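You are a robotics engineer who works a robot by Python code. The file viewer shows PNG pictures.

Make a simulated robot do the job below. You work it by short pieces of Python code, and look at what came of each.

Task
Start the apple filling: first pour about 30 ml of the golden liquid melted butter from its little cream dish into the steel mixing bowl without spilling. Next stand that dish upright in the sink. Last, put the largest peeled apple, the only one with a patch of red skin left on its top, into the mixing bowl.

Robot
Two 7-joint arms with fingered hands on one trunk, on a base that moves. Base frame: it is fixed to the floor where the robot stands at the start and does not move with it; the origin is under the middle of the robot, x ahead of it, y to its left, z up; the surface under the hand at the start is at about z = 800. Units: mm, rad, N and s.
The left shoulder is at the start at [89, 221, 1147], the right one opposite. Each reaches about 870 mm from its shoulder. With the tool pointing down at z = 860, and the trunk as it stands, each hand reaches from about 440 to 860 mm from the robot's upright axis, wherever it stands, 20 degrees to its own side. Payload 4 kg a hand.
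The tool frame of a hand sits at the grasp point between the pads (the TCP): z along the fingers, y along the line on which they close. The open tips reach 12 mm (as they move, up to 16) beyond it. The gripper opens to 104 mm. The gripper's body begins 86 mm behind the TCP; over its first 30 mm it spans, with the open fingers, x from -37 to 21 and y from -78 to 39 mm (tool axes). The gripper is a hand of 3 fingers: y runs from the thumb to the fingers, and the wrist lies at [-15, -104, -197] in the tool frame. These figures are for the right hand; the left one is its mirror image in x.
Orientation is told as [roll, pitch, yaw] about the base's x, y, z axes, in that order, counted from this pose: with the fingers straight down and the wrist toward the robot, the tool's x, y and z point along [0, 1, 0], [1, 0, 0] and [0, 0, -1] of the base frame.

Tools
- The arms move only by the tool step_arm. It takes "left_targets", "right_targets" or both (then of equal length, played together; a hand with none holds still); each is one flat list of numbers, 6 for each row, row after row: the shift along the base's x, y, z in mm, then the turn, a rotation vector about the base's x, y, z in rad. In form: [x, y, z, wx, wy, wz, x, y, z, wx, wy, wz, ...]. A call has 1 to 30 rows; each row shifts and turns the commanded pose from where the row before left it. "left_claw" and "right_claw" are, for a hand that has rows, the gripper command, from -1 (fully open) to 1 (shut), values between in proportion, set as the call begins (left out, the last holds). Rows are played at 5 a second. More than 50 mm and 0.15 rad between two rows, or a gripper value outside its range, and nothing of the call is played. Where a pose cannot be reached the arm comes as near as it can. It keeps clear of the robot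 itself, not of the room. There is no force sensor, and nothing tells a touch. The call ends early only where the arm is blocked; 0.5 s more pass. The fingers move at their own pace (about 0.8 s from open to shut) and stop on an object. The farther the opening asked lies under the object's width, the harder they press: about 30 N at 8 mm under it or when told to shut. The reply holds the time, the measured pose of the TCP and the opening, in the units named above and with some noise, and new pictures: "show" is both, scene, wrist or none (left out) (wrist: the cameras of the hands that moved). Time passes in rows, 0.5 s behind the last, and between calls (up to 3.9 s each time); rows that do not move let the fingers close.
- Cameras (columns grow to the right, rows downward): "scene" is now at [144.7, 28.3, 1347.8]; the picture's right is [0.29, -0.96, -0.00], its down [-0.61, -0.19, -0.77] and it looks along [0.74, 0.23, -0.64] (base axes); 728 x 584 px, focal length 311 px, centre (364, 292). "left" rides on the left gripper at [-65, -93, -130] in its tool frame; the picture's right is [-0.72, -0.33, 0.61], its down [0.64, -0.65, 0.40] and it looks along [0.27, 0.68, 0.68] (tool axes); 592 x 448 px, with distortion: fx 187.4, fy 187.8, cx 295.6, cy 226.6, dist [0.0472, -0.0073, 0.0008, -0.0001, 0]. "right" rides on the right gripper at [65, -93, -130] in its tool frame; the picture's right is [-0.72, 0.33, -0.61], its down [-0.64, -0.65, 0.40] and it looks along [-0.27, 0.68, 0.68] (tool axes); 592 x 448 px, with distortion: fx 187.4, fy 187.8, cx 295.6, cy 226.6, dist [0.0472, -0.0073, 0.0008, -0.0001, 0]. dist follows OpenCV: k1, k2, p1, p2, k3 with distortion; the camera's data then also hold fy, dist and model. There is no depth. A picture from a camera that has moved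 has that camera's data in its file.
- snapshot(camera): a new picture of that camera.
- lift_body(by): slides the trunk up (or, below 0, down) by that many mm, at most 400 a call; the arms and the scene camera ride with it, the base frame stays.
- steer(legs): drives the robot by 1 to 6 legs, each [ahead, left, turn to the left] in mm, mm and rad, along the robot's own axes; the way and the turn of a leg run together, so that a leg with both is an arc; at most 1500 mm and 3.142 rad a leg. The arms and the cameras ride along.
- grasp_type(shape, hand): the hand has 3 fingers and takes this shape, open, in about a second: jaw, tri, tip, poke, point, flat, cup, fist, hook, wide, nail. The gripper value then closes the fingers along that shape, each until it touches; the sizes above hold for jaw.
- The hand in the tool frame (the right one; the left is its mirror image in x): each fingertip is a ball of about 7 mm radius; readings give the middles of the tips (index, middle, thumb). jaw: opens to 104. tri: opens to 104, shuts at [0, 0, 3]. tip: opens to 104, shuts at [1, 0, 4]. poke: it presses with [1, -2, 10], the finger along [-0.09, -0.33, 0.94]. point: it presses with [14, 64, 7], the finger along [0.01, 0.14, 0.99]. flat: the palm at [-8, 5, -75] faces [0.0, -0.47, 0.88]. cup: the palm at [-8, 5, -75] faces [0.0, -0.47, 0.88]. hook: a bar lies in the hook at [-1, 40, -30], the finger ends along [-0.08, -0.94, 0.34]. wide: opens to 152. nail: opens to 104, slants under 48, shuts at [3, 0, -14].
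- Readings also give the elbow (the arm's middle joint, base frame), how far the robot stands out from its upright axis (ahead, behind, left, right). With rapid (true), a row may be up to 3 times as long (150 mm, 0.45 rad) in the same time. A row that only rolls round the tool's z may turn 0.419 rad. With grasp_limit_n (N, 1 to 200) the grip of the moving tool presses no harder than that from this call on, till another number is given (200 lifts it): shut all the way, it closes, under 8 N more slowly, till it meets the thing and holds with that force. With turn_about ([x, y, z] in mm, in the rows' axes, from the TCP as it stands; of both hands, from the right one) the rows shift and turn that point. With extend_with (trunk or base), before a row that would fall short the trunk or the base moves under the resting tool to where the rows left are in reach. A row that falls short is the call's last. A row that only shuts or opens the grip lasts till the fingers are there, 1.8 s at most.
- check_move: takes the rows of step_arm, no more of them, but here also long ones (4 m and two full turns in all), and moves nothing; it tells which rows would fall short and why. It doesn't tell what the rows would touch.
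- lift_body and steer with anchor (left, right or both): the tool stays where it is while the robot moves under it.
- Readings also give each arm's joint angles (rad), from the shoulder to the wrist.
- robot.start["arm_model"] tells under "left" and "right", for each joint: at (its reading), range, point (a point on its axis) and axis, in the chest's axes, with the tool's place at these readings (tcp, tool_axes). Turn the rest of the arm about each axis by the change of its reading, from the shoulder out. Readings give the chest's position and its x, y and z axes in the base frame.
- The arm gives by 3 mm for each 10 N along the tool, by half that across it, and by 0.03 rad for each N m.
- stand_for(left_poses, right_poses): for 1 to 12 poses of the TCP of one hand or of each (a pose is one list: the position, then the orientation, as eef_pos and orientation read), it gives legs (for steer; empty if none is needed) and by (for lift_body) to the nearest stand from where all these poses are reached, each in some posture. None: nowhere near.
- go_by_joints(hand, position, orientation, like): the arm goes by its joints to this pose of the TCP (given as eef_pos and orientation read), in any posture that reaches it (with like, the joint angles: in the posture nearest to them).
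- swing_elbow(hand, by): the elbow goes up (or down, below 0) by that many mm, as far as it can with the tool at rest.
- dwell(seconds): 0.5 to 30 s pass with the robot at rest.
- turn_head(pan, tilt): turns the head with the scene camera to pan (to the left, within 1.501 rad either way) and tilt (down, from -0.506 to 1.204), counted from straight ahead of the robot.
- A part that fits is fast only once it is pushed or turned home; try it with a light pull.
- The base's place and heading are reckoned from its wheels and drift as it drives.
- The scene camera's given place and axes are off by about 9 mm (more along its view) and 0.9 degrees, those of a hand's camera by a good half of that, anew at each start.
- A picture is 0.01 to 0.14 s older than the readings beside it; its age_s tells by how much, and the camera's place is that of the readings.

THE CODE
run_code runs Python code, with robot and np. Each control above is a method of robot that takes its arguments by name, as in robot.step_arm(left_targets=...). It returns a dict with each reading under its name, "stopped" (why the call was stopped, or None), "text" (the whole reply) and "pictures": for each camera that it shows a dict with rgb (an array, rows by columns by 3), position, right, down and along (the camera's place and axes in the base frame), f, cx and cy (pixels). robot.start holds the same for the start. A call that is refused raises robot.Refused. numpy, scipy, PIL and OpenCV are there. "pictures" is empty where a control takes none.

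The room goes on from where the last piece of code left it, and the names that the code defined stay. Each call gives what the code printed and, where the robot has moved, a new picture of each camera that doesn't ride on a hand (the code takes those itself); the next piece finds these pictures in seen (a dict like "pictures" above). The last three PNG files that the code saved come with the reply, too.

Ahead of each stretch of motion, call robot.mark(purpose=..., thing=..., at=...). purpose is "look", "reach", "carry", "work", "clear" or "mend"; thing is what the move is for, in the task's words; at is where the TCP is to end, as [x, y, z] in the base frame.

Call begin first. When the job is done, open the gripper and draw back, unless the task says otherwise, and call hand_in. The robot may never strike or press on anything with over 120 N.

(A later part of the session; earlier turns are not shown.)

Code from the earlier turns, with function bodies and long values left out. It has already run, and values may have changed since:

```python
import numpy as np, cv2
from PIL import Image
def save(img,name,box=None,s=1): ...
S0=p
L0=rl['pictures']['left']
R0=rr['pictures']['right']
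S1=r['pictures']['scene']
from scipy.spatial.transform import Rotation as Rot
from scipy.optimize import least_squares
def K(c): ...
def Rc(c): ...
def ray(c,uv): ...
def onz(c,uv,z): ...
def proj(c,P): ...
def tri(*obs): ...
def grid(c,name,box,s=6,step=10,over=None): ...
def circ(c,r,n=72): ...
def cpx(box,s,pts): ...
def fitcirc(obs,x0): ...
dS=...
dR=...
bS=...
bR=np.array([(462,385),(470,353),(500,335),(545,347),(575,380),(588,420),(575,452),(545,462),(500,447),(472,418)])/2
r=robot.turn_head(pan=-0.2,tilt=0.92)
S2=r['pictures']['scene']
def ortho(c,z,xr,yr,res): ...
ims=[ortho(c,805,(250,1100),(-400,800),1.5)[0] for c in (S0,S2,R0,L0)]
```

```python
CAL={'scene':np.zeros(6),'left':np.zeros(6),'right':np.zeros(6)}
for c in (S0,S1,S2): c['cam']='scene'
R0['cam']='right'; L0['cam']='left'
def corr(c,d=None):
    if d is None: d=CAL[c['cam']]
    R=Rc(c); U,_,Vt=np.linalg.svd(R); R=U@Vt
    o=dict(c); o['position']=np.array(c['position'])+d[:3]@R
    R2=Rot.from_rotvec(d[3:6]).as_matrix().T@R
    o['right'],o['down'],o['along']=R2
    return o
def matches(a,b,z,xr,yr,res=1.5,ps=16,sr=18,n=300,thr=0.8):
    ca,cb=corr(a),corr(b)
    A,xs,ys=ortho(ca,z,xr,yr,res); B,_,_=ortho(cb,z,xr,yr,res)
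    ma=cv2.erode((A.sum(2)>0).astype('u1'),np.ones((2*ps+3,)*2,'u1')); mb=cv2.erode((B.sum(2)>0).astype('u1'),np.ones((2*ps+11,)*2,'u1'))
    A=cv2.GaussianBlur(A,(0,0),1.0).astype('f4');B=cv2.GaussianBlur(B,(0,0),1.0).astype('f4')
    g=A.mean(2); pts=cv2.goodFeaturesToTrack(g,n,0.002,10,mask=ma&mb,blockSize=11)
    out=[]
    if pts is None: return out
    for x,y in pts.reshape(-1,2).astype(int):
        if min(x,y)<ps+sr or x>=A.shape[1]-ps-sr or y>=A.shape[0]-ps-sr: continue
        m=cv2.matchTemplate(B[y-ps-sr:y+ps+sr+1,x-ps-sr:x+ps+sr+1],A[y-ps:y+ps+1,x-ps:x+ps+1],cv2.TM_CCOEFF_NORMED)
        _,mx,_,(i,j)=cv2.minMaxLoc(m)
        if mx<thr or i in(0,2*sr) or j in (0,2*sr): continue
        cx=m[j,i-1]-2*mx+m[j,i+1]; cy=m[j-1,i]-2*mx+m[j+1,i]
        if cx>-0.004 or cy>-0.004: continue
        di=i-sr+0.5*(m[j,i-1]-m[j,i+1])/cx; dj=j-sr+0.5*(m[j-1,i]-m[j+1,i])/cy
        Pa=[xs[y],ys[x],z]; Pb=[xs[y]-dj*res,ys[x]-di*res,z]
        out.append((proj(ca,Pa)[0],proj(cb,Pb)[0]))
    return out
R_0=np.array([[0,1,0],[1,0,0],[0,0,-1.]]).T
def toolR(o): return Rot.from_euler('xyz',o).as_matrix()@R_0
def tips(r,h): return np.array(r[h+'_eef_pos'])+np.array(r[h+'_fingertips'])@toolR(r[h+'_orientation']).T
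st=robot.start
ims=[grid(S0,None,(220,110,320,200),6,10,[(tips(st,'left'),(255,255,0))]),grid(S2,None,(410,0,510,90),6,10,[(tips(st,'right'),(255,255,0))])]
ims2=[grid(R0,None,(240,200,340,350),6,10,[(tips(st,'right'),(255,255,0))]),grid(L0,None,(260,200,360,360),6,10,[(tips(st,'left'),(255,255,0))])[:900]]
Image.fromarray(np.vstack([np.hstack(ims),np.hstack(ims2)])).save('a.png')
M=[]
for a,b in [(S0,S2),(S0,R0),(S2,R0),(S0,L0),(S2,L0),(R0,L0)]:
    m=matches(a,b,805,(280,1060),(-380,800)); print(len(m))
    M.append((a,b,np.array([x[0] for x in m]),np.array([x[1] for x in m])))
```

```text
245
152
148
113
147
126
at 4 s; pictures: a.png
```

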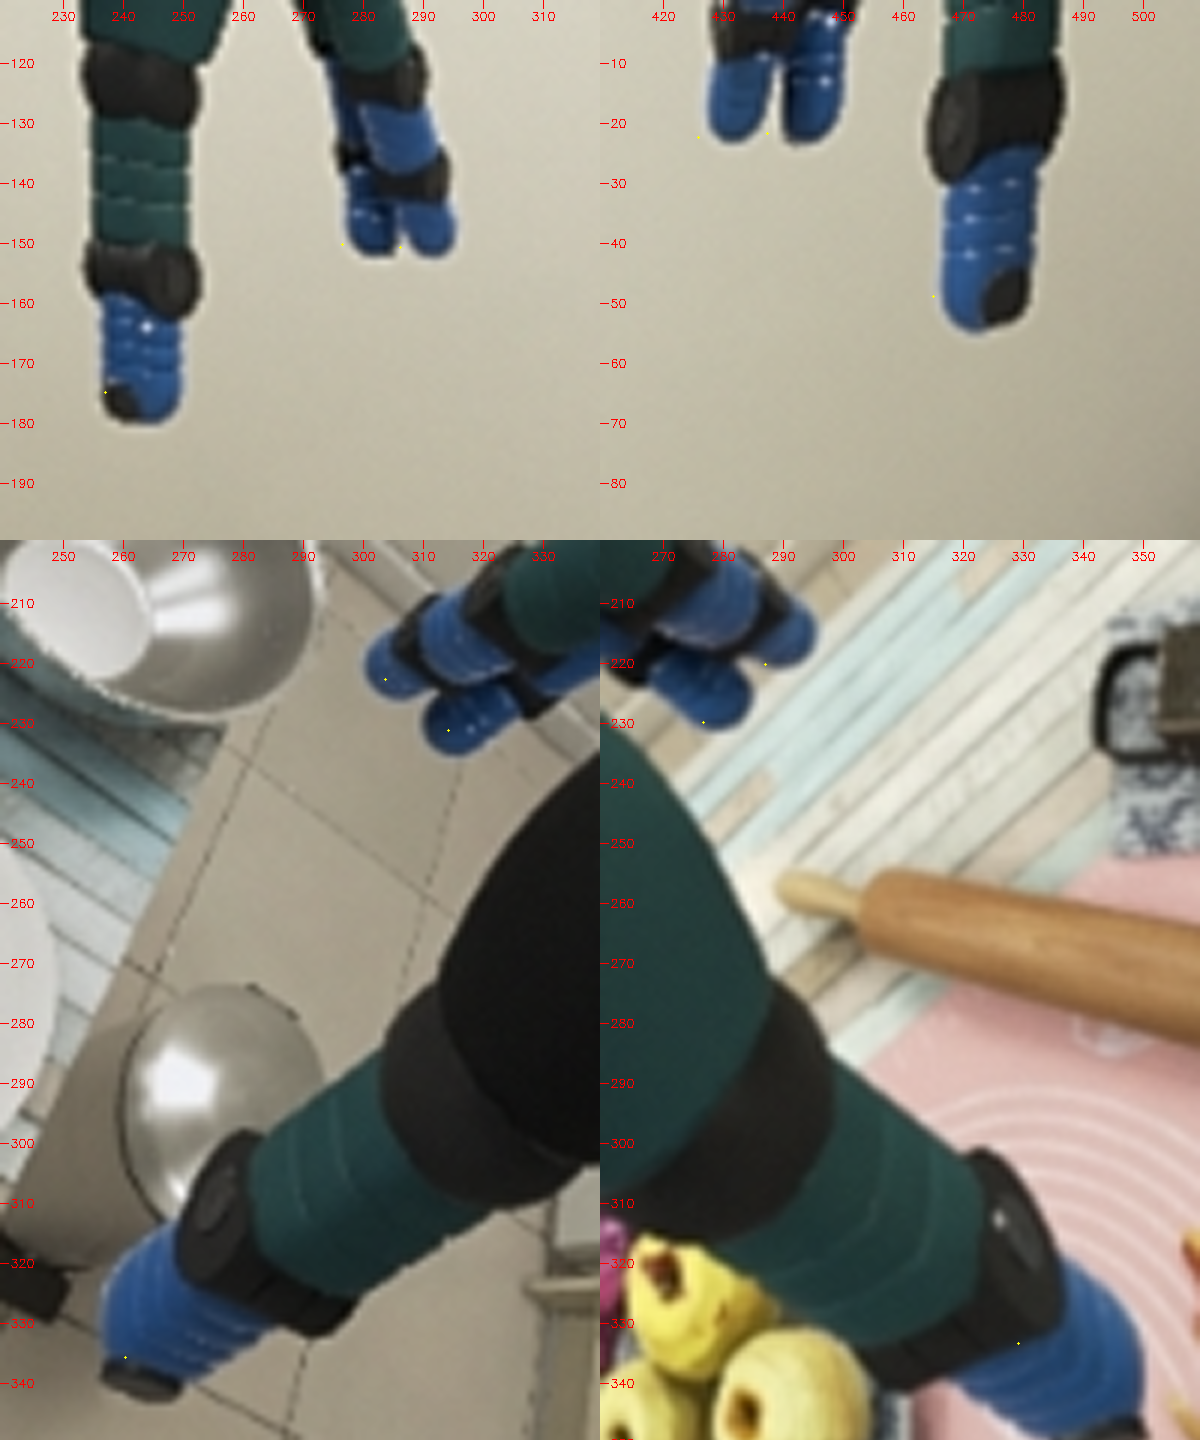

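```python
TIP=[(S0,tips(st,'left'),[(291.3,148),(281.3,148),(243,174)],[1,1,1.2]),(S2,tips(st,'right'),[(432,18.7),(444,18.7),(473.5,48)],[1,1,1.2]),
     (R0,tips(st,'right'),[(305.5,221),(315.3,230),(266,333)],[1,1,4]),(L0,tips(st,'left'),[(290,215.5),(279.5,225.7),(340,340)],[1,1,4])]
names=['scene','left','right']; pri={'scene':np.r_[5,5,9,.011,.011,.011],'left':np.r_[3,3,5,.006,.006,.006],'right':np.r_[3,3,5,.006,.006,.006]}
def solve(M,TIP,z0=805,verbose=True,extra=None):
    pics=[]
    for a,b,_,_ in M:
        for c in (a,b):
            if not any(c is q for q in pics): pics.append(c)
    idx=lambda c:[i for i,q in enumerate(pics) if q is c][0]
    def cc(x,c): return corr(c,x[names.index(c['cam'])*6:][:6]+x[19+6*idx(c):][:6])
    def mres(x):
        out=[]
        for a,b,ua,ub in M:
            out.append((proj(cc(x,b),onz(cc(x,a),ua,x[18]))-ub))
        return out
    W=[np.ones(len(m[2])) for m in M]
    def res(x):
        out=[(r*w[:,None]).ravel() for r,w in zip(mres(x),W)]
        for c,P,uv,s in TIP: out.append(((proj(cc(x,c),P)-uv)/np.array(s)[:,None]).ravel())
        for i,n in enumerate(names): out.append(x[6*i:6*i+6]/pri[n])
        out.append([(x[18]-800)/15])
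        out.append((x[19:].reshape(-1,6)/np.r_[.5,.5,.5,.0015,.0015,.0015]).ravel())
        return np.concatenate(out)
    x=np.r_[np.concatenate([CAL[n] for n in names]),z0,np.zeros(6*len(pics))]
    sc=np.r_[np.tile([1,1,1,.002,.002,.002],3),1,np.tile([1,1,1,.002,.002,.002],len(pics))]
    for s_ in (4,2,1,0.6,0.5,0.5):
        W=[0.8/(1+(np.linalg.norm(r,axis=1)/s_)**2) for r in mres(x)]
        s=least_squares(res,x,x_scale=sc,max_nfev=8); x=s.x
    cov=np.linalg.inv(s.jac.T@s.jac)
    for i,n in enumerate(names): CAL[n]=x[6*i:6*i+6].copy()
    if verbose:
        np.set_printoptions(suppress=True,precision=4,linewidth=150)
        for i,n in enumerate(names): print(n,CAL[n],np.sqrt(np.diag(cov))[6*i:6*i+6])
        print('z',x[18],np.sqrt(cov[18,18]),[ (round(float(np.median(np.linalg.norm(r,axis=1))),2),int((np.linalg.norm(r,axis=1)<.7).sum())) for r in mres(x)])
        for c,P,uv,s in TIP: print((proj(cc(x,c),P)-uv).round(1).tolist())
    return x[18]
ZT=solve(M,TIP)
M=[]
for a,b in [(S0,S2),(S0,R0),(S2,R0),(S0,L0),(S2,L0),(R0,L0)]:
    m=matches(a,b,ZT,(280,1060),(-380,800),sr=6,n=500)
    M.append((a,b,np.array([x[0] for x in m]),np.array([x[1] for x in m])))
ZT=solve(M,TIP,ZT)
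print('dish rim',fitcirc([(corr(S0),dS),(corr(R0),dR)],[480,-90,870,44]))
print('bowl rim',fitcirc([(corr(S0),bS),(corr(R0),bR)],[900,-210,900,110]))
```

```text
scene [-3.8157 -7.6984 -3.3278 -0.0215 -0.008  -0.0013] [1.4097 1.3809 1.0345 0.0025 0.0024 0.002 ]
left [-2.8824  3.5934 11.1352 -0.0033 -0.0042 -0.0001] [1.0761 1.0368 1.7271 0.0029 0.0036 0.0025]
right [-2.3376  1.3188 -6.0313 -0.0013  0.0032 -0.0023] [1.1775 1.0873 2.0467 0.0031 0.0036 0.0026]
z 803.3144385950069 2.770376644827393 [(0.41, 161), (0.72, 75), (0.97, 58), (1.07, 41), (0.94, 53), (0.46, 77)]
[[-0.1, 0.5], [0.2, -0.1], [0.1, 0.2]]
[[0.6, 0.1], [0.3, -0.6], [-0.9, -0.5]]
[[-0.5, 0.4], [-0.2, -0.2], [-1.5, -4.5]]
[[0.2, 0.3], [-0.2, 0.3], [-2.0, -3.0]]
scene [-3.7831 -8.5837 -3.4375 -0.0232 -0.0081 -0.0011] [1.2543 1.1124 0.9581 0.0021 0.0021 0.0018]
left [-2.9082  3.4038 10.791  -0.0045 -0.0038 -0.    ] [1.0039 0.9946 1.5844 0.0028 0.0031 0.0023]
right [-2.661   0.9195 -8.759  -0.0026  0.0051 -0.0034] [1.1042 0.9794 1.6081 0.0027 0.0032 0.0024]
z 802.4736162865177 2.3275432454314515 [(0.44, 284), (0.41, 148), (0.44, 143), (0.57, 114), (0.63, 126), (0.35, 104)]
[[-0.2, 0.5], [0.2, -0.1], [0.0, 0.3]]
[[0.7, -0.1], [0.4, -0.9], [-0.8, -0.5]]
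[[-0.7, 0.6], [-0.6, -0.1], [-0.9, -6.4]]
[[0.2, 0.3], [-0.2, 0.2], [-2.1, -3.4]]
dish rim (array([485.8, -95.8, 847.8,  45. ]), np.float64(1.53))
bowl rim (array([ 934.2, -175.9,  910.2,  118.9]), np.float64(5.97))
at 4 s; pictures: none, as the robot has not moved
```

```python
cS2=corr(S2)
print('leg foot',onz(cS2,[(412,437),(429,433),(407,421)],0).round(0))
print('wheels',onz(cS2,[(410,450),(424,470),(295,476),(287,500)],70).round(0))
print('table edge',onz(cS2,[(525,355),(400,390),(200,444),(10,492),(412,168)],ZT).round(0))
print('chest',onz(cS2,[(360,505),(450,503),(290,530)],800).round(0))
print('spice',onz(cS2,(396,346),848),'flour',onz(cS2,(459,310),848))
a=grid(cS2,None,(335,265,435,385),8,10,[(circ((485.8,-95.8,847.8),45),(255,0,0)),(circ((485.8,-95.8,802.5),41),(0,0,255))])
b=grid(cS2,None,(315,100,415,220),8,10,[(circ((934.2,-175.9,910),119),(255,0,0)),(circ((934.2,-175.9,805),48),(0,0,255))])
Image.fromarray(np.hstack([a,b])).save('a.png')
def rows_to(p0,R0_,p1,R1_,n):
    w=Rot.from_matrix(R1_@R0_.T).as_rotvec()
    return [list((np.array(p1)-p0)/n)+list(w/n) for _ in range(n)]
def flat(rows): return [float(v) for r in rows for v in r]
p0=np.array(r['right_eef_pos']); Ra=toolR(r['right_orientation'])
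Rg=toolR([0,0,np.radians(60)])
rows=rows_to(p0,Ra,[486,-96,930],Rg,8)+rows_to(np.array([486,-96,930.]),Rg,[486,-96,830],Rg,2)
print(robot.check_move(right_targets=flat(rows))['text'])
def pourR(psi,th):
    return toolR([0,0,np.radians(psi)])@Rot.from_rotvec([0,-np.radians(th),0]).as_matrix()
def ori(R): return Rot.from_matrix(R@R_0.T).as_euler('xyz')
print(pourR(40,38)[:,0])
for psi in (20,40,60):
    poses=[]
    for th in (20,45):
        R=pourR(psi,th); lip=np.array([915,-176,925]); poses.append(list(lip-R@np.array([42,0,-18]))+list(ori(R)))
    poses=[[float(v) for v in q] for q in poses]
    print(psi,np.round(poses,2).tolist(),robot.stand_for(right_poses=poses)['text'])
```

```text
leg foot [[ 357. -244.    0.]
 [ 358. -314.    0.]
 [ 419. -241.    0.]]
wheels [[ 305. -212.   70.]
 [ 233. -242.   70.]
 [ 304.  208.   70.]
 [ 239.  239.   70.]]
table edge [[ 319. -348.  802.]
 [ 302. -106.  802.]
 [ 282.  223.  802.]
 [ 270.  486.  802.]
 [ 935. -314.  802.]]
chest [[ 155.   -8.  800.]
 [ 133. -134.  800.]
 [ 146.   91.  800.]]
spice [ 363.0295 -111.4421  848.    ] flour [ 410.7911 -244.2888  848.    ]
every row is in reach
right fingertips at the last pose, as now bent (base frame): [[509.0, -42.0, 830.0], [524.0, -50.0, 829.0], [456.0, -147.0, 830.0]]
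[-0.5065  0.6037 -0.6157]
20 [[930.6, -218.87, 922.45, -0.35, 0.0, 0.35], [929.51, -215.87, 941.97, -0.79, 0.0, 0.35]] legs: [[150.0, 0.0, 0.0], [0.0, 0.0, 0.262]]
by: 0.0
40 [[944.33, -210.95, 922.45, -0.35, 0.0, 0.7], [942.27, -208.5, 941.97, -0.79, 0.0, 0.7]] legs: [[150.0, 0.0, 0.0], [0.0, 0.0, 0.262]]
by: 0.0
60 [[954.51, -198.81, 922.45, -0.35, 0.0, 1.05], [951.74, -197.21, 941.97, -0.79, -0.0, 1.05]] legs: [[150.0, 0.0, 0.0], [0.0, 0.0, 0.262]]
by: 0.0
at 4 s; pictures: scene, a.png
```

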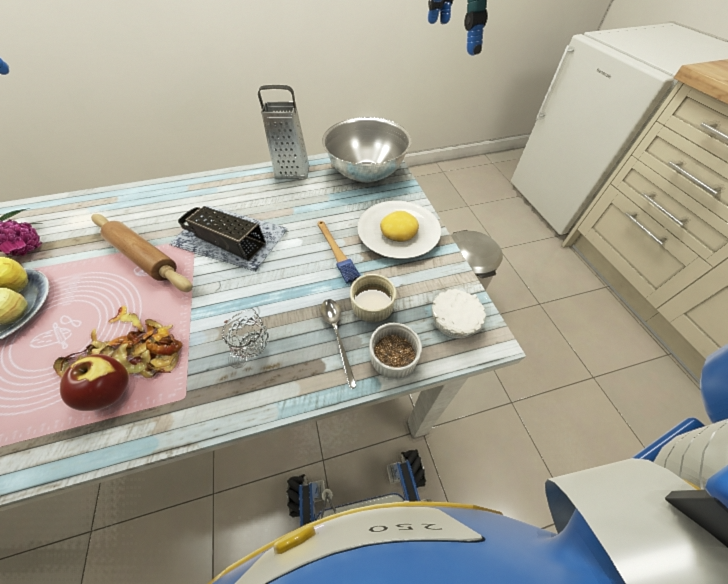

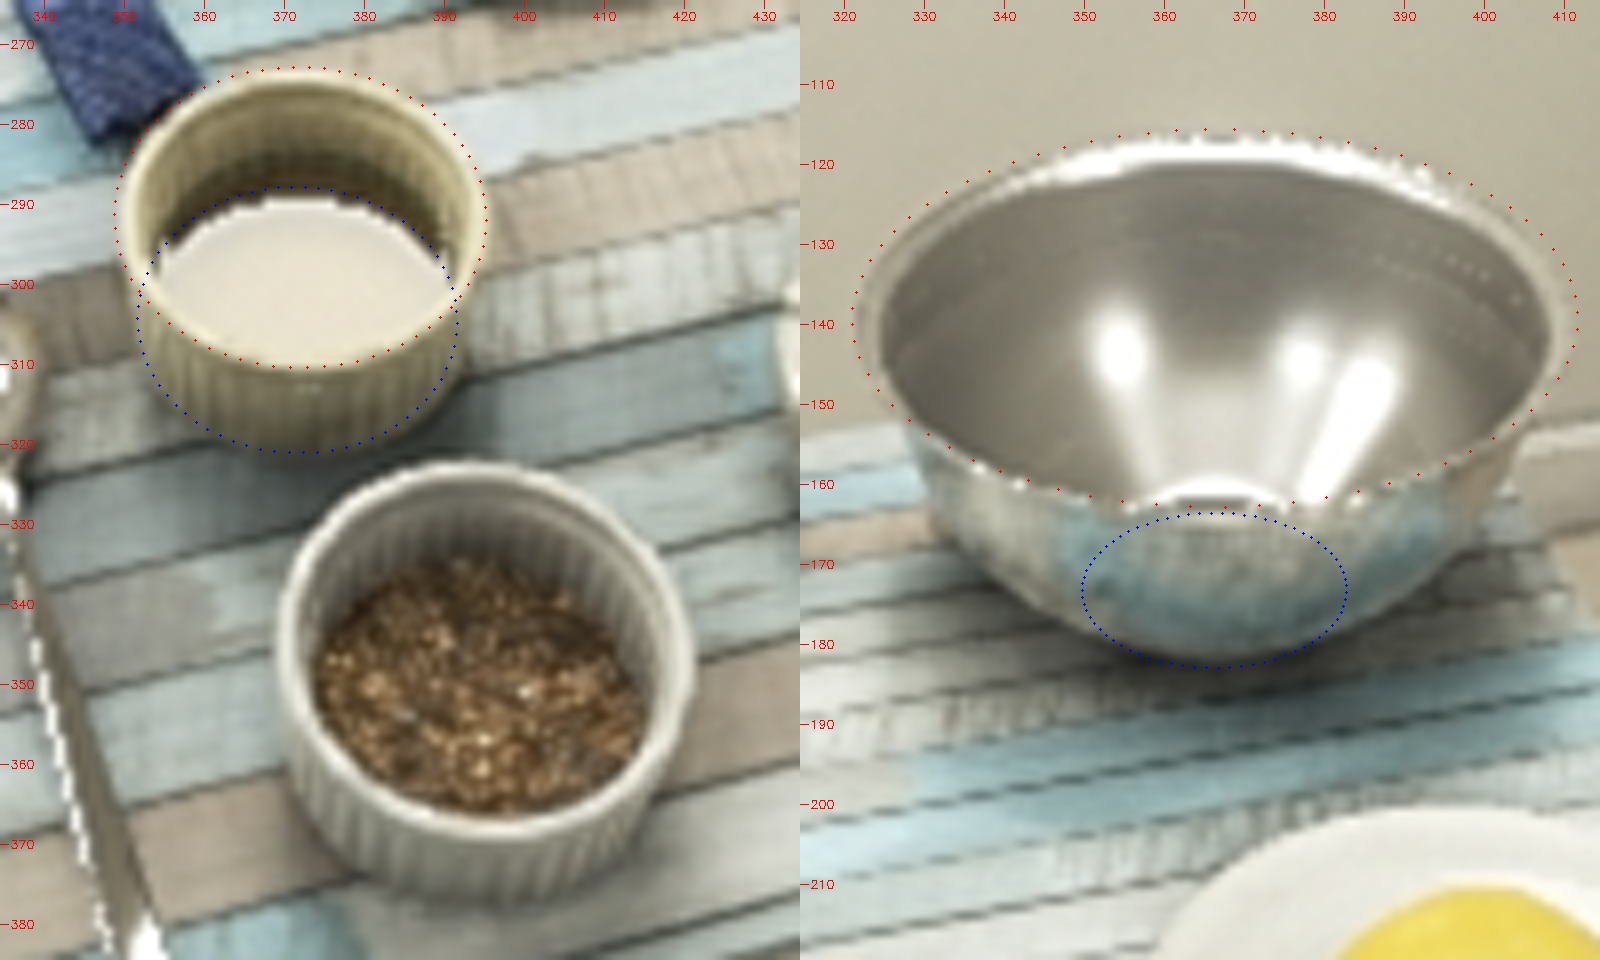

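```python
last=r
def pose(h,rr=None):
    rr=rr or last; return np.array(rr[h+'_eef_pos'],float),toolR(rr[h+'_orientation'])
def path_rows(h,way,n,ease=True,start=None):
    # way: list of (p,R); smooth path through them
    from scipy.spatial.transform import Slerp
    from scipy.interpolate import PchipInterpolator
    p0,R0_=start or pose(h)
    P=[p0]+[np.array(w[0],float) for w in way]; Rs=[R0_]+[w[1] for w in way]
    d=[max(np.linalg.norm(P[i+1]-P[i]),330*Rot.from_matrix(Rs[i+1]@Rs[i].T).magnitude(),1e-3) for i in range(len(way))]
    s=np.r_[0,np.cumsum(d)]/sum(d); s[-1]=1
    f=PchipInterpolator(s,np.array(P)); sl=Slerp(s,Rot.from_matrix(np.array(Rs)))
    t=np.linspace(0,1,n+1)
    if ease: t=0.3*t+0.7*(1-np.cos(np.pi*t))/2
    t=np.clip(t,0,1); Q=f(t); RR=sl(t)
    return [list(Q[i+1]-Q[i])+list((RR[i+1]*RR[i].inv()).as_rotvec()) for i in range(n)]
def brief(r,h):
    print('t',r['time_s'],'stopped',r['stopped'],r[h+'_eef_pos'],r[h+'_orientation'],'gap',r[h+'_finger_gap'],'tips',r[h+'_fingertips'],'\n q',r[h+'_joint angles'],'elbow',r[h+'_elbow'],'base',r['robot x, y, heading'],'chest',r['chest position'])
def tag(r):
    for k,c in r['pictures'].items(): c['cam']=k; c['r']={a:b for a,b in r.items() if a!='pictures'}
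    return r['pictures']
def go(h,way,n,claw=None,show='both',ease=True,**kw):
    global last
    rows=path_rows(h,way,n,ease)
    a={h+'_targets':flat(rows)}
    if claw is not None: a[h+'_claw']=claw
    if show: a['show']=show
    last=robot.step_arm(**a,**kw); brief(last,h); return tag(last)
def snap(cam):
    global last
    last=robot.snapshot(camera=cam); return tag(last)[cam]
robot.mark(purpose='reach',thing='little cream dish of melted butter',at=[486,-96,832])
pp=go('right',[([490,-100,960],Rg),([486,-96,895],Rg)],12)
R1=snap('right'); S3=snap('scene')
save(R1['rgb'],'a.png',None,2)
```

```text
t 7.3 stopped None [484.8, -95.7, 896.3] [0.003, -0.005, 1.048] gap 103.8 tips [[6.0, 57.4, 3.2], [-10.6, 59.2, 3.7], [0.5, -58.6, 2.0]] 
 q [1.239, 1.246, -1.326, 2.145, -1.73, 0.73, -2.976] elbow [291.4, -472.0, 1160.3] base [1.5, 0.3, -0.004] chest [2.0, -0.0, 1132.1]
at 7 s; pictures: scene, a.png
```

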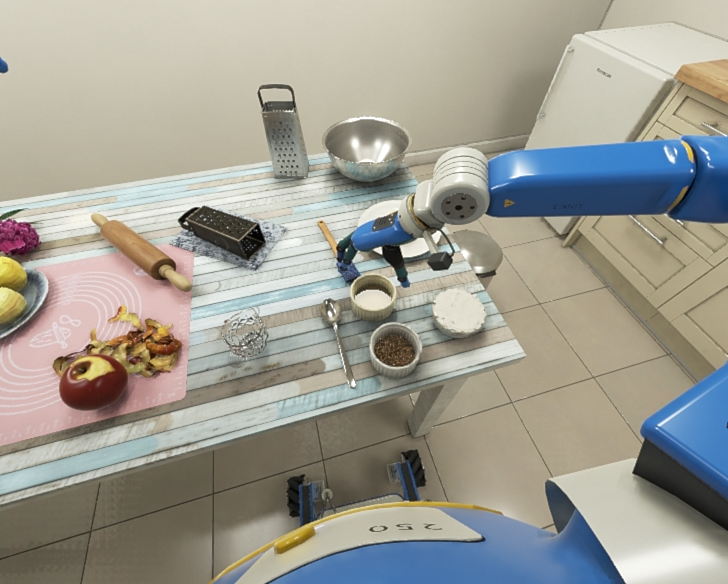

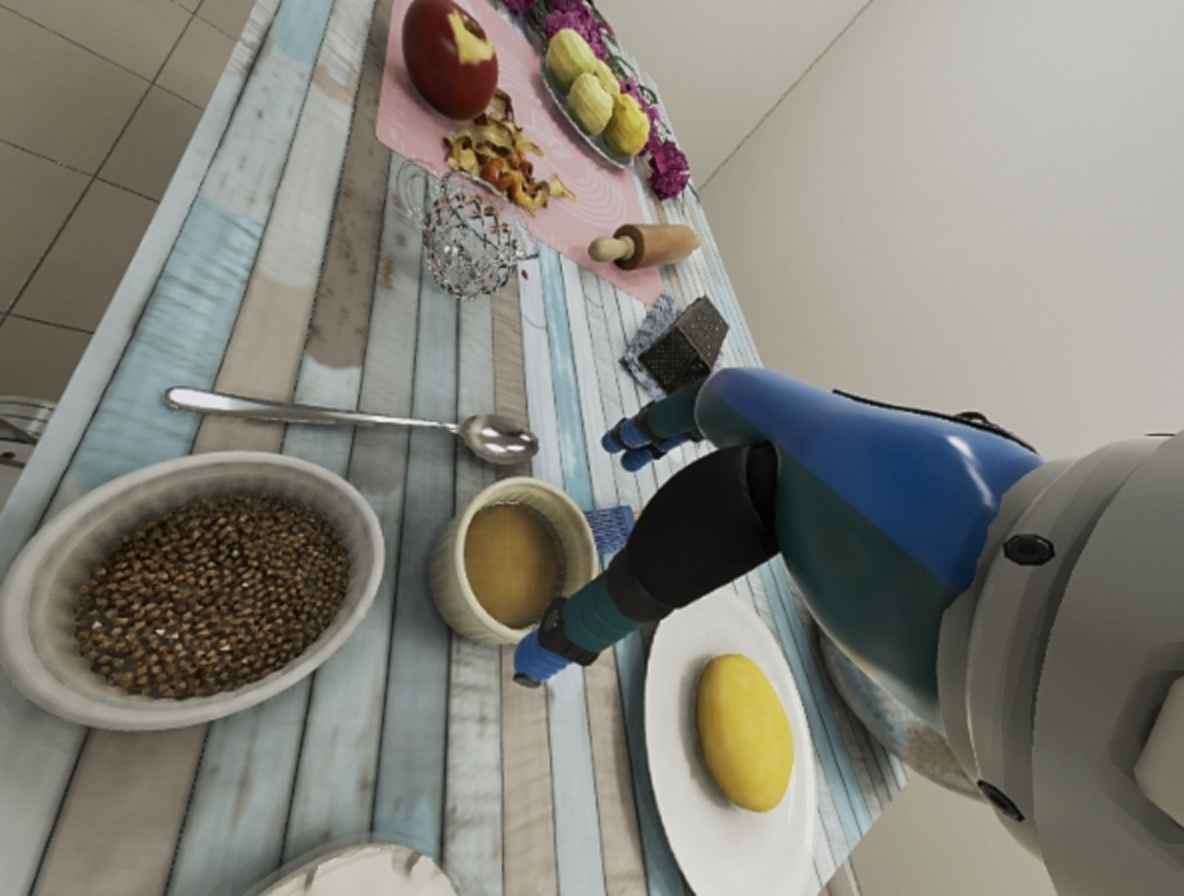

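```python
for a,b in [(S2,R1),(R0,R1),(L0,R1),(S0,R1)]:
    m=matches(a,b,ZT,(290,800),(-330,350),sr=6,n=400,thr=.75)
    M.append((a,b,np.array([x[0] for x in m]),np.array([x[1] for x in m])))
TIP[2]=(R0,tips(st,'right'),[(305.5,221),(315.3,230),(266,333)],[.7,.7,8])
ZT=solve(M,TIP,ZT)
print('dish rim',fitcirc([(corr(S0),dS),(corr(R0),dR)],[480,-90,870,44]))
grid(corr(R1),'a.png',(205,230,310,330),11,10,[(circ((485.8,-95.8,847.8),45),(255,0,0)),(circ((485.8,-95.8,802.5),40),(0,0,255))])
grid(corr(S3),'b.png',(320,200,470,330),7,10,[(tips(S3['r'],'right'),(255,0,0))])
```

```text
scene [-3.6927 -8.3574 -3.5629 -0.0234 -0.0081 -0.0011] [1.1714 0.9702 0.8326 0.0017 0.002  0.0017]
left [-2.7873  3.3574 11.1122 -0.0048 -0.0051 -0.0003] [0.9797 0.9548 1.3338 0.0025 0.0027 0.0021]
right [-3.0717  0.9941 -8.5044 -0.0016  0.0071 -0.003 ] [0.7197 0.8256 1.062  0.002  0.0021 0.0019]
z 800.1830216342889 1.425358722717264 [(0.43, 281), (0.41, 146), (0.42, 141), (0.61, 112), (0.58, 127), (0.32, 101), (0.68, 60), (1.48, 7), (0.81, 29), (0.86, 51)]
[[-0.1, 0.3], [0.2, -0.2], [0.1, 0.2]]
[[0.6, -0.3], [0.3, -1.0], [-1.0, -0.7]]
[[-0.6, 0.5], [-0.5, -0.2], [-0.7, -6.3]]
[[0.3, 0.2], [-0.1, 0.2], [-2.0, -3.1]]
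dish rim (array([486.8, -96.1, 846. ,  45.2]), np.float64(1.29))
Traceback (most recent call last):
  File "code11", line 9, in <module>
    grid(corr(S3),'b.png',(320,200,470,330),7,10,[(tips(S3['r'],'right'),(255,0,0))])
                                                   ~~~~^^^^^^^^^^^^^^^^^
  File "code7", line 33, in tips
    def tips(r,h): return np.array(r[h+'_eef_pos'])+np.array(r[h+'_fingertips'])@toolR(r[h+'_orientation']).T
                                   ~^^^^^^^^^^^^^^
KeyError: 'right_eef_pos'
at 7 s; pictures: a.png
```

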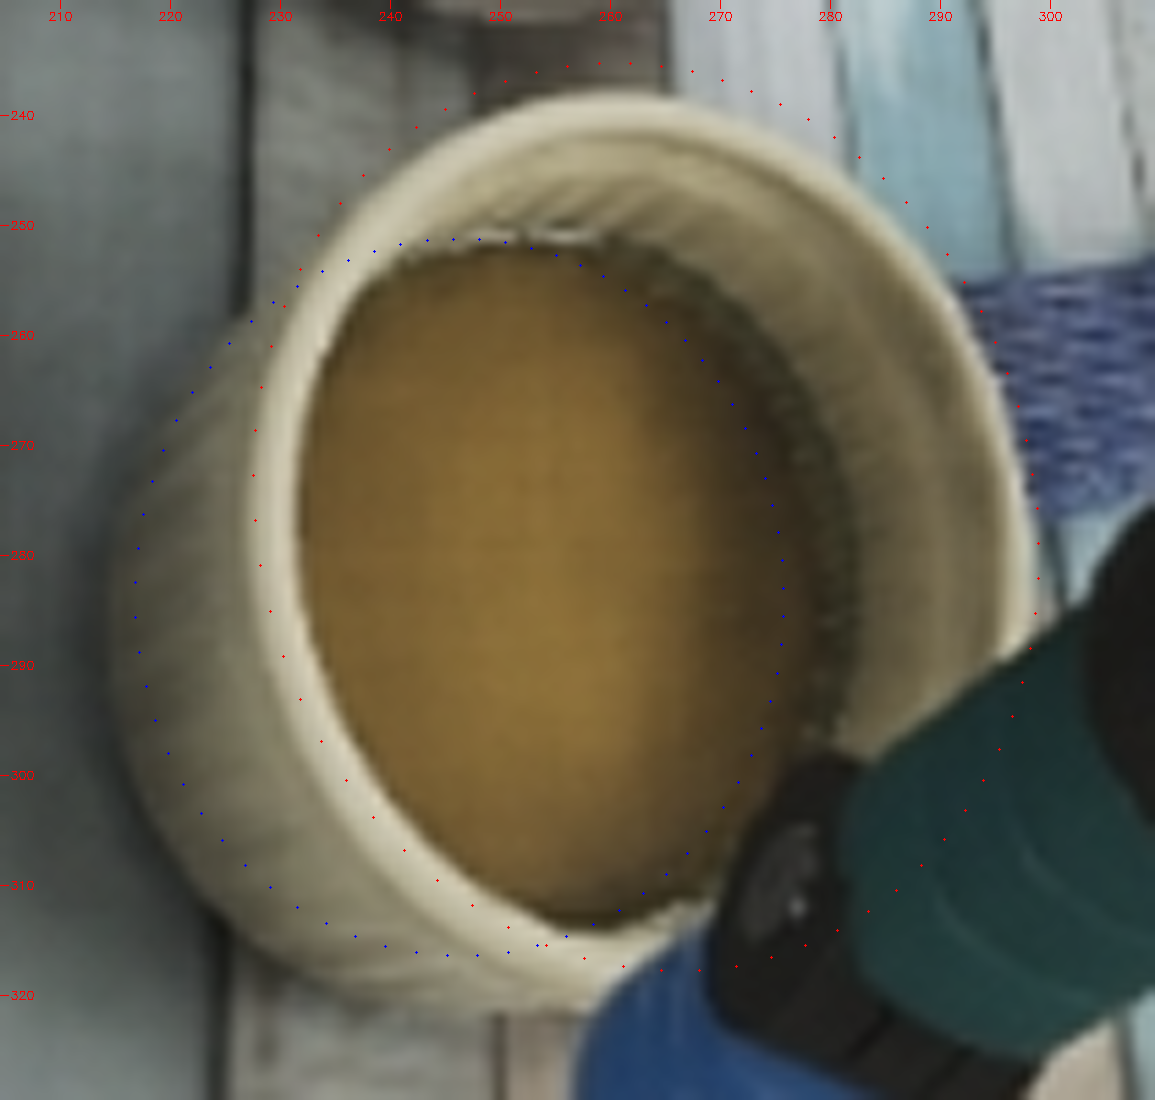

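```python
last=dict(pp['right']['r'])
def snap(cam):
    c=robot.snapshot(camera=cam)['pictures'][cam]; c['cam']=cam; c['r']={a:b for a,b in last.items() if a!='pictures'}; return c
def avg(cam,n=6):
    cs=[snap(cam) for _ in range(n)]; c=dict(cs[0])
    c['rgb']=np.mean([q['rgb'] for q in cs],0).round().astype('u1')
    for k in('position','right','down','along'): c[k]=np.mean([q[k] for q in cs],0)
    return c
R1=avg('right'); S3=avg('scene',4)
box=(205,230)
rim_o=cpx(box,11,[(365,192),(440,140),(520,105),(610,90),(700,102),(790,137),(870,192),(940,270),(990,355),(1022,450),(1037,550),(1035,625)])
rim_o_near=cpx(box,11,[(272,335),(252,430),(247,520),(255,620),(280,720),(325,825),(390,915),(470,975)])
rim_i_near=cpx(box,11,[(345,312),(312,390),(298,500),(305,610),(335,720),(385,815),(450,883),(530,923),(600,934),(660,918)])
liq=cpx(box,11,[(420,245),(500,229),(580,228),(650,243),(730,290),(795,365),(840,460),(861,560),(858,660),(835,740)])
bot=cpx(box,11,[(115,530),(105,630),(120,750),(165,860),(240,950),(320,995)])
c1=corr(R1)
print('rim outer',fitcirc([(corr(S0),dS),(corr(R0),dR),(c1,rim_o),(c1,rim_o_near)],[480,-90,850,44]))
print('rim outer hand only',fitcirc([(corr(R0),dR),(c1,rim_o),(c1,rim_o_near)],[480,-90,850,44]))
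lR=cpx((45,290),10,[(187,470),(215,375),(285,280),(380,215),(500,168),(630,152),(750,175),(815,245),(822,330),(785,430),(700,520),(570,600),(420,640),(300,622),(215,555)])
lS=cpx((455,370),10,[(165,268),(220,232),(300,220),(380,232),(460,272),(525,345),(565,430),(566,500)])
print('liquid',fitcirc([(corr(S0),lS),(corr(R0),lR),(c1,liq)],[480,-90,825,38]))
for z in (843,846,849):
    for nm,pts in (('o',np.r_[rim_o,rim_o_near]),('i',rim_i_near)):
        P=onz(c1,pts,z); s=least_squares(lambda x:np.hypot(P[:,0]-x[0],P[:,1]-x[1])-x[2],[486,-96,44]); print(z,nm,s.x.round(1),s.fun.std().round(2))
P=onz(c1,bot,802);print('bot',np.hypot(P[:,0]-486,P[:,1]+98).round(1))
grid(corr(S3),'b.png',(320,200,470,330),7,10,[(tips(last,'right'),(255,0,0))])
grid(c1,'a.png',(205,230,310,330),11,10)
```

```text
rim outer (array([487.2, -97. , 844.2,  45.5]), np.float64(2.72))
rim outer hand only (array([487. , -97.2, 844.1,  45.7]), np.float64(2.16))
liquid (array([487.3, -96.8, 821.4,  38.1]), np.float64(2.18))
843 o [488.1 -98.3  46.5] 0.41
843 i [ 483.4 -100.    37.2] 0.7
846 o [486.4 -99.1  45.8] 0.4
846 i [ 481.7 -100.8   36.6] 0.69
849 o [ 484.6 -100.    45. ] 0.39
849 i [ 480.  -101.6   36.1] 0.68
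bot [42.8 42.8 43.1 43.7 44.2 43.9]
at 7 s; pictures: b.png, a.png
```

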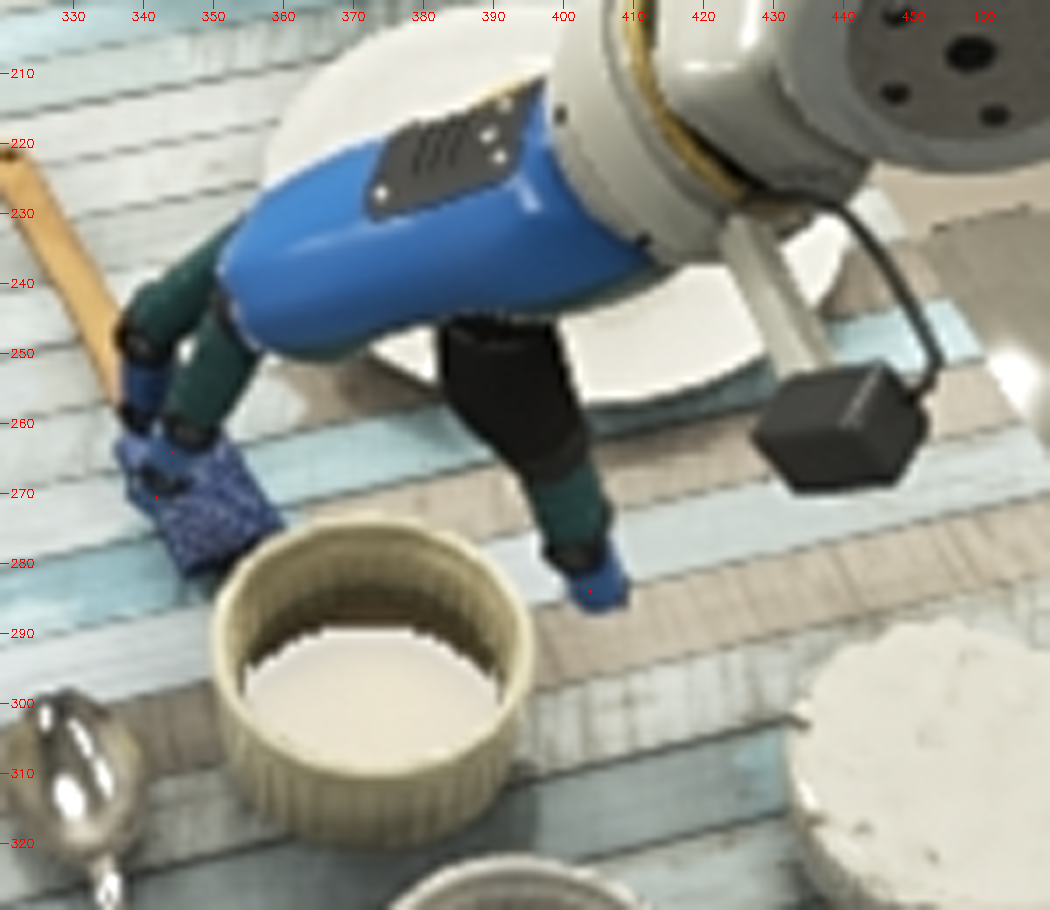

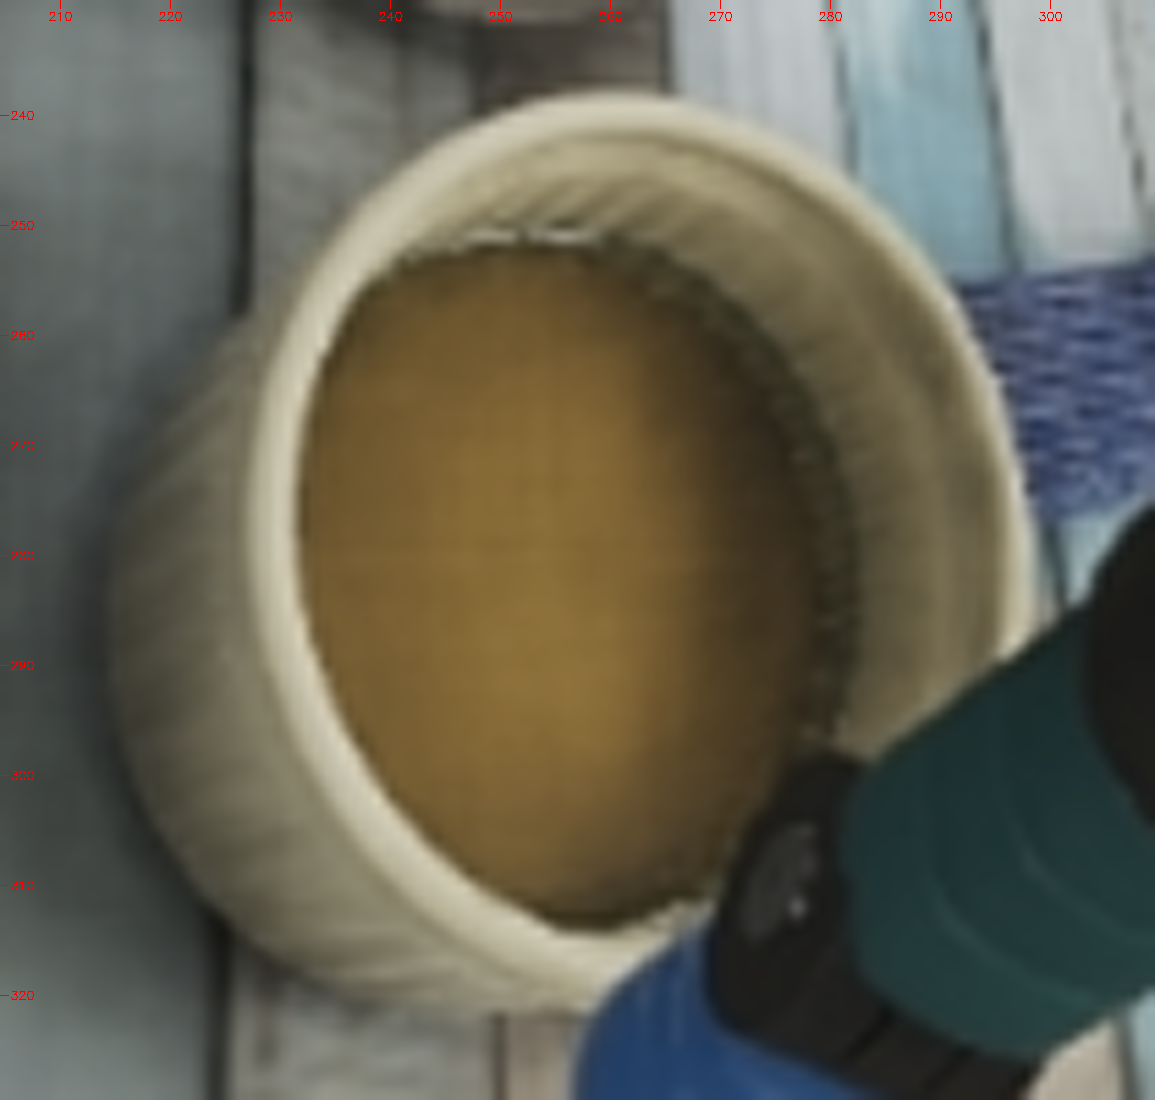

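```python
D=np.array([487,-97.5])
tg=np.r_[D+1.0*Rg[:2,0],831]
pp=go('right',[([tg[0],tg[1],865],Rg),(tg,Rg)],5,show=None)
R2=avg('right'); S4=avg('scene',3)
a=grid(corr(R2),None,(215,190,365,350),6,10,[(circ((487,-97.5,845),45),(255,0,0)),(tips(last,'right'),(255,255,0))])
b=grid(corr(S4),None,(330,230,430,337),9,10,[(tips(last,'right'),(255,0,0))])[:960]
Image.fromarray(np.hstack([a,b])).save('a.png')
```

```text
t 8.7 stopped None [485.3, -97.2, 832.2] [0.002, 0.005, 1.047] gap 103.9 tips [[5.9, 59.2, 2.8], [-10.6, 59.2, 3.7], [0.5, -58.6, 2.0]] 
 q [1.127, 1.169, -1.391, 2.079, -1.901, 0.651, -2.951] elbow [295.1, -464.8, 1126.3] base [1.5, 0.3, -0.004] chest [3.9, 0.7, 1137.2]
at 9 s; pictures: scene, a.png
```

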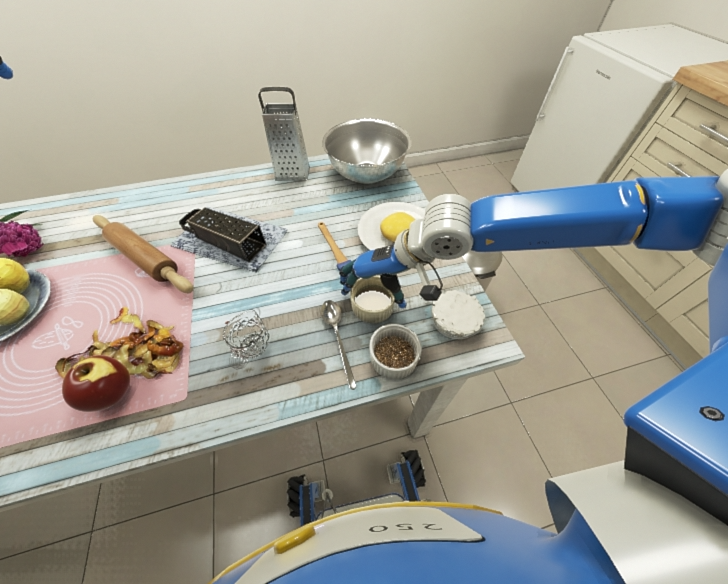

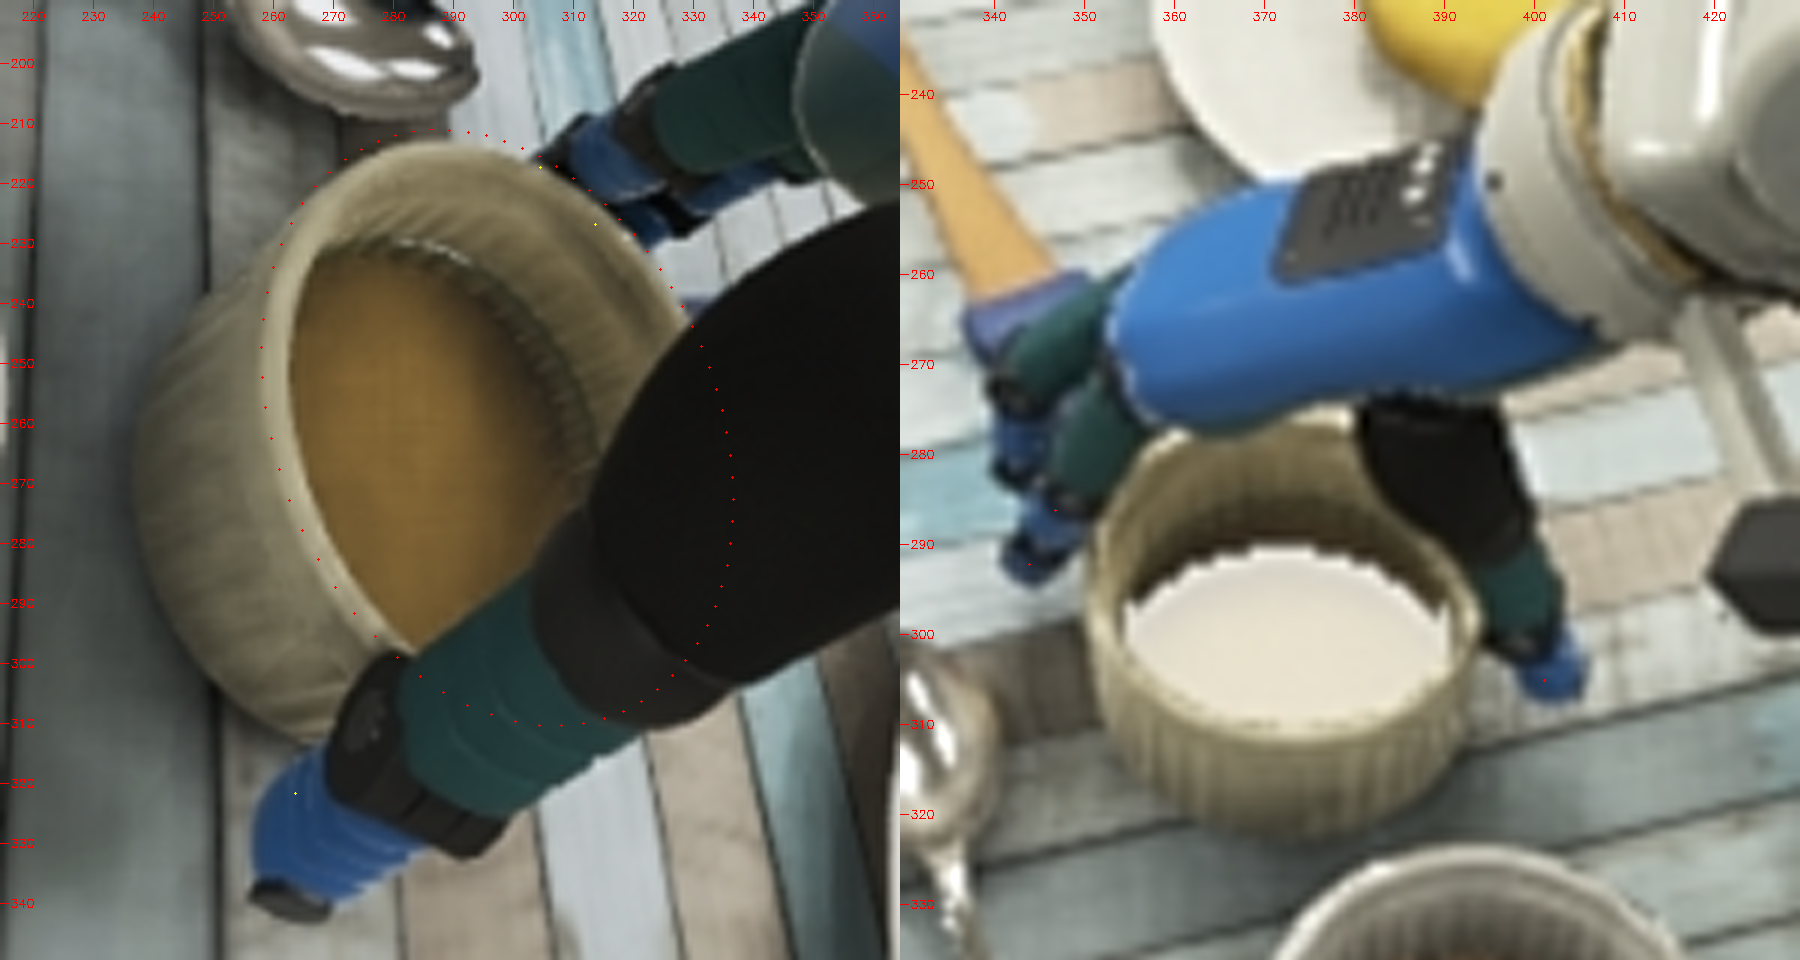

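```python
def orth(R): U,_,Vt=np.linalg.svd(R); return U@Vt
CT={}
for h,c in (('right',R0),('left',L0)):
    p_,R_=pose(h,st); CT[h]=(R_.T@(c['position']-p_),R_.T@orth(Rc(c)).T); print(CT[h])
def toolpose(c):
    t,Rct=CT[c['cam']]; R=orth(Rc(c)).T@Rct.T; return c['position']-R@t,R
for c in (R1,R2,snap('right'),snap('right')):
    p_,R_=toolpose(c); print(p_.round(1),ori(R_).round(4))
cs=[snap('right') for _ in range(3)]
print([c['position'] for c in cs],[c['along'] for c in cs])
```

```text
(array([  65.8   ,  -91.3622, -131.0175]), array([[-0.7191, -0.6411, -0.2682],
       [ 0.3259, -0.652 ,  0.6846],
       [-0.6138,  0.4049,  0.6778]]))
(array([ -65.1447,  -92.9904, -129.9492]), array([[-0.7188,  0.6411,  0.2689],
       [-0.326 , -0.6525,  0.6841],
       [ 0.614 ,  0.4041,  0.678 ]]))
[485.7 -98.5 895.6] [ 0.0043 -0.0019  1.0482]
[ 486.8 -100.8  831.7] [0.0021 0.0059 1.0458]
[ 486.8 -100.8  831.7] [0.0021 0.0059 1.0458]
[ 486.8 -100.8  831.7] [0.0021 0.0059 1.0458]
[array([ 384.7, -146.3,  963.4]), array([ 384.7, -146.3,  963.4]), array([ 384.7, -146.3,  963.4])] [array([ 0.572 ,  0.4553, -0.6824]), array([ 0.572 ,  0.4553, -0.6824]), array([ 0.572 ,  0.4553, -0.6824])]
at 9 s; pictures: none, as the robot has not moved
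```

```python
sh=1.5*Rg[:,0]+0.7*Rg[:,1]+np.array([0,0,-1.])
last=robot.step_arm(right_targets=flat([list(sh)+[0,0,0],[0]*6,[0]*6]),right_claw=1,grasp_limit_n=20,show='wrist'); brief(last,'right')
c=tag(last)['right']; p_,R_=toolpose(c); print(p_.round(1),ori(R_).round(4))
R3=avg('right'); S5=avg('scene',3)
p_,R_=toolpose(R3); print(p_.round(1),ori(R_).round(4))
a=grid(corr(R3),None,(215,190,365,350),6,10,[(circ((487,-97.5,845),45),(255,0,0)),(tips(last,'right'),(255,255,0))])
b=grid(corr(S5),None,(330,230,430,337),9,10,[(tips(last,'right'),(255,0,0))])[:960]
Image.fromarray(np.hstack([a,b])).save('a.png')
```

```text
t 9.8 stopped None [485.0, -94.4, 831.7] [0.0, 0.004, 1.048] gap 91.2 tips [[5.9, 59.2, 2.8], [-10.9, 47.5, 3.9], [-0.4, -53.9, 2.1]] 
 q [1.124, 1.164, -1.391, 2.079, -1.911, 0.653, -2.943] elbow [301.3, -462.3, 1126.3] base [1.5, 0.3, -0.004] chest [3.9, 0.8, 1137.2]
[484.6 -97.9 829.5] [0.0023 0.0073 1.0491]
[484.6 -97.9 829.5] [0.0023 0.0073 1.0491]
at 10 s; pictures: scene, a.png
```

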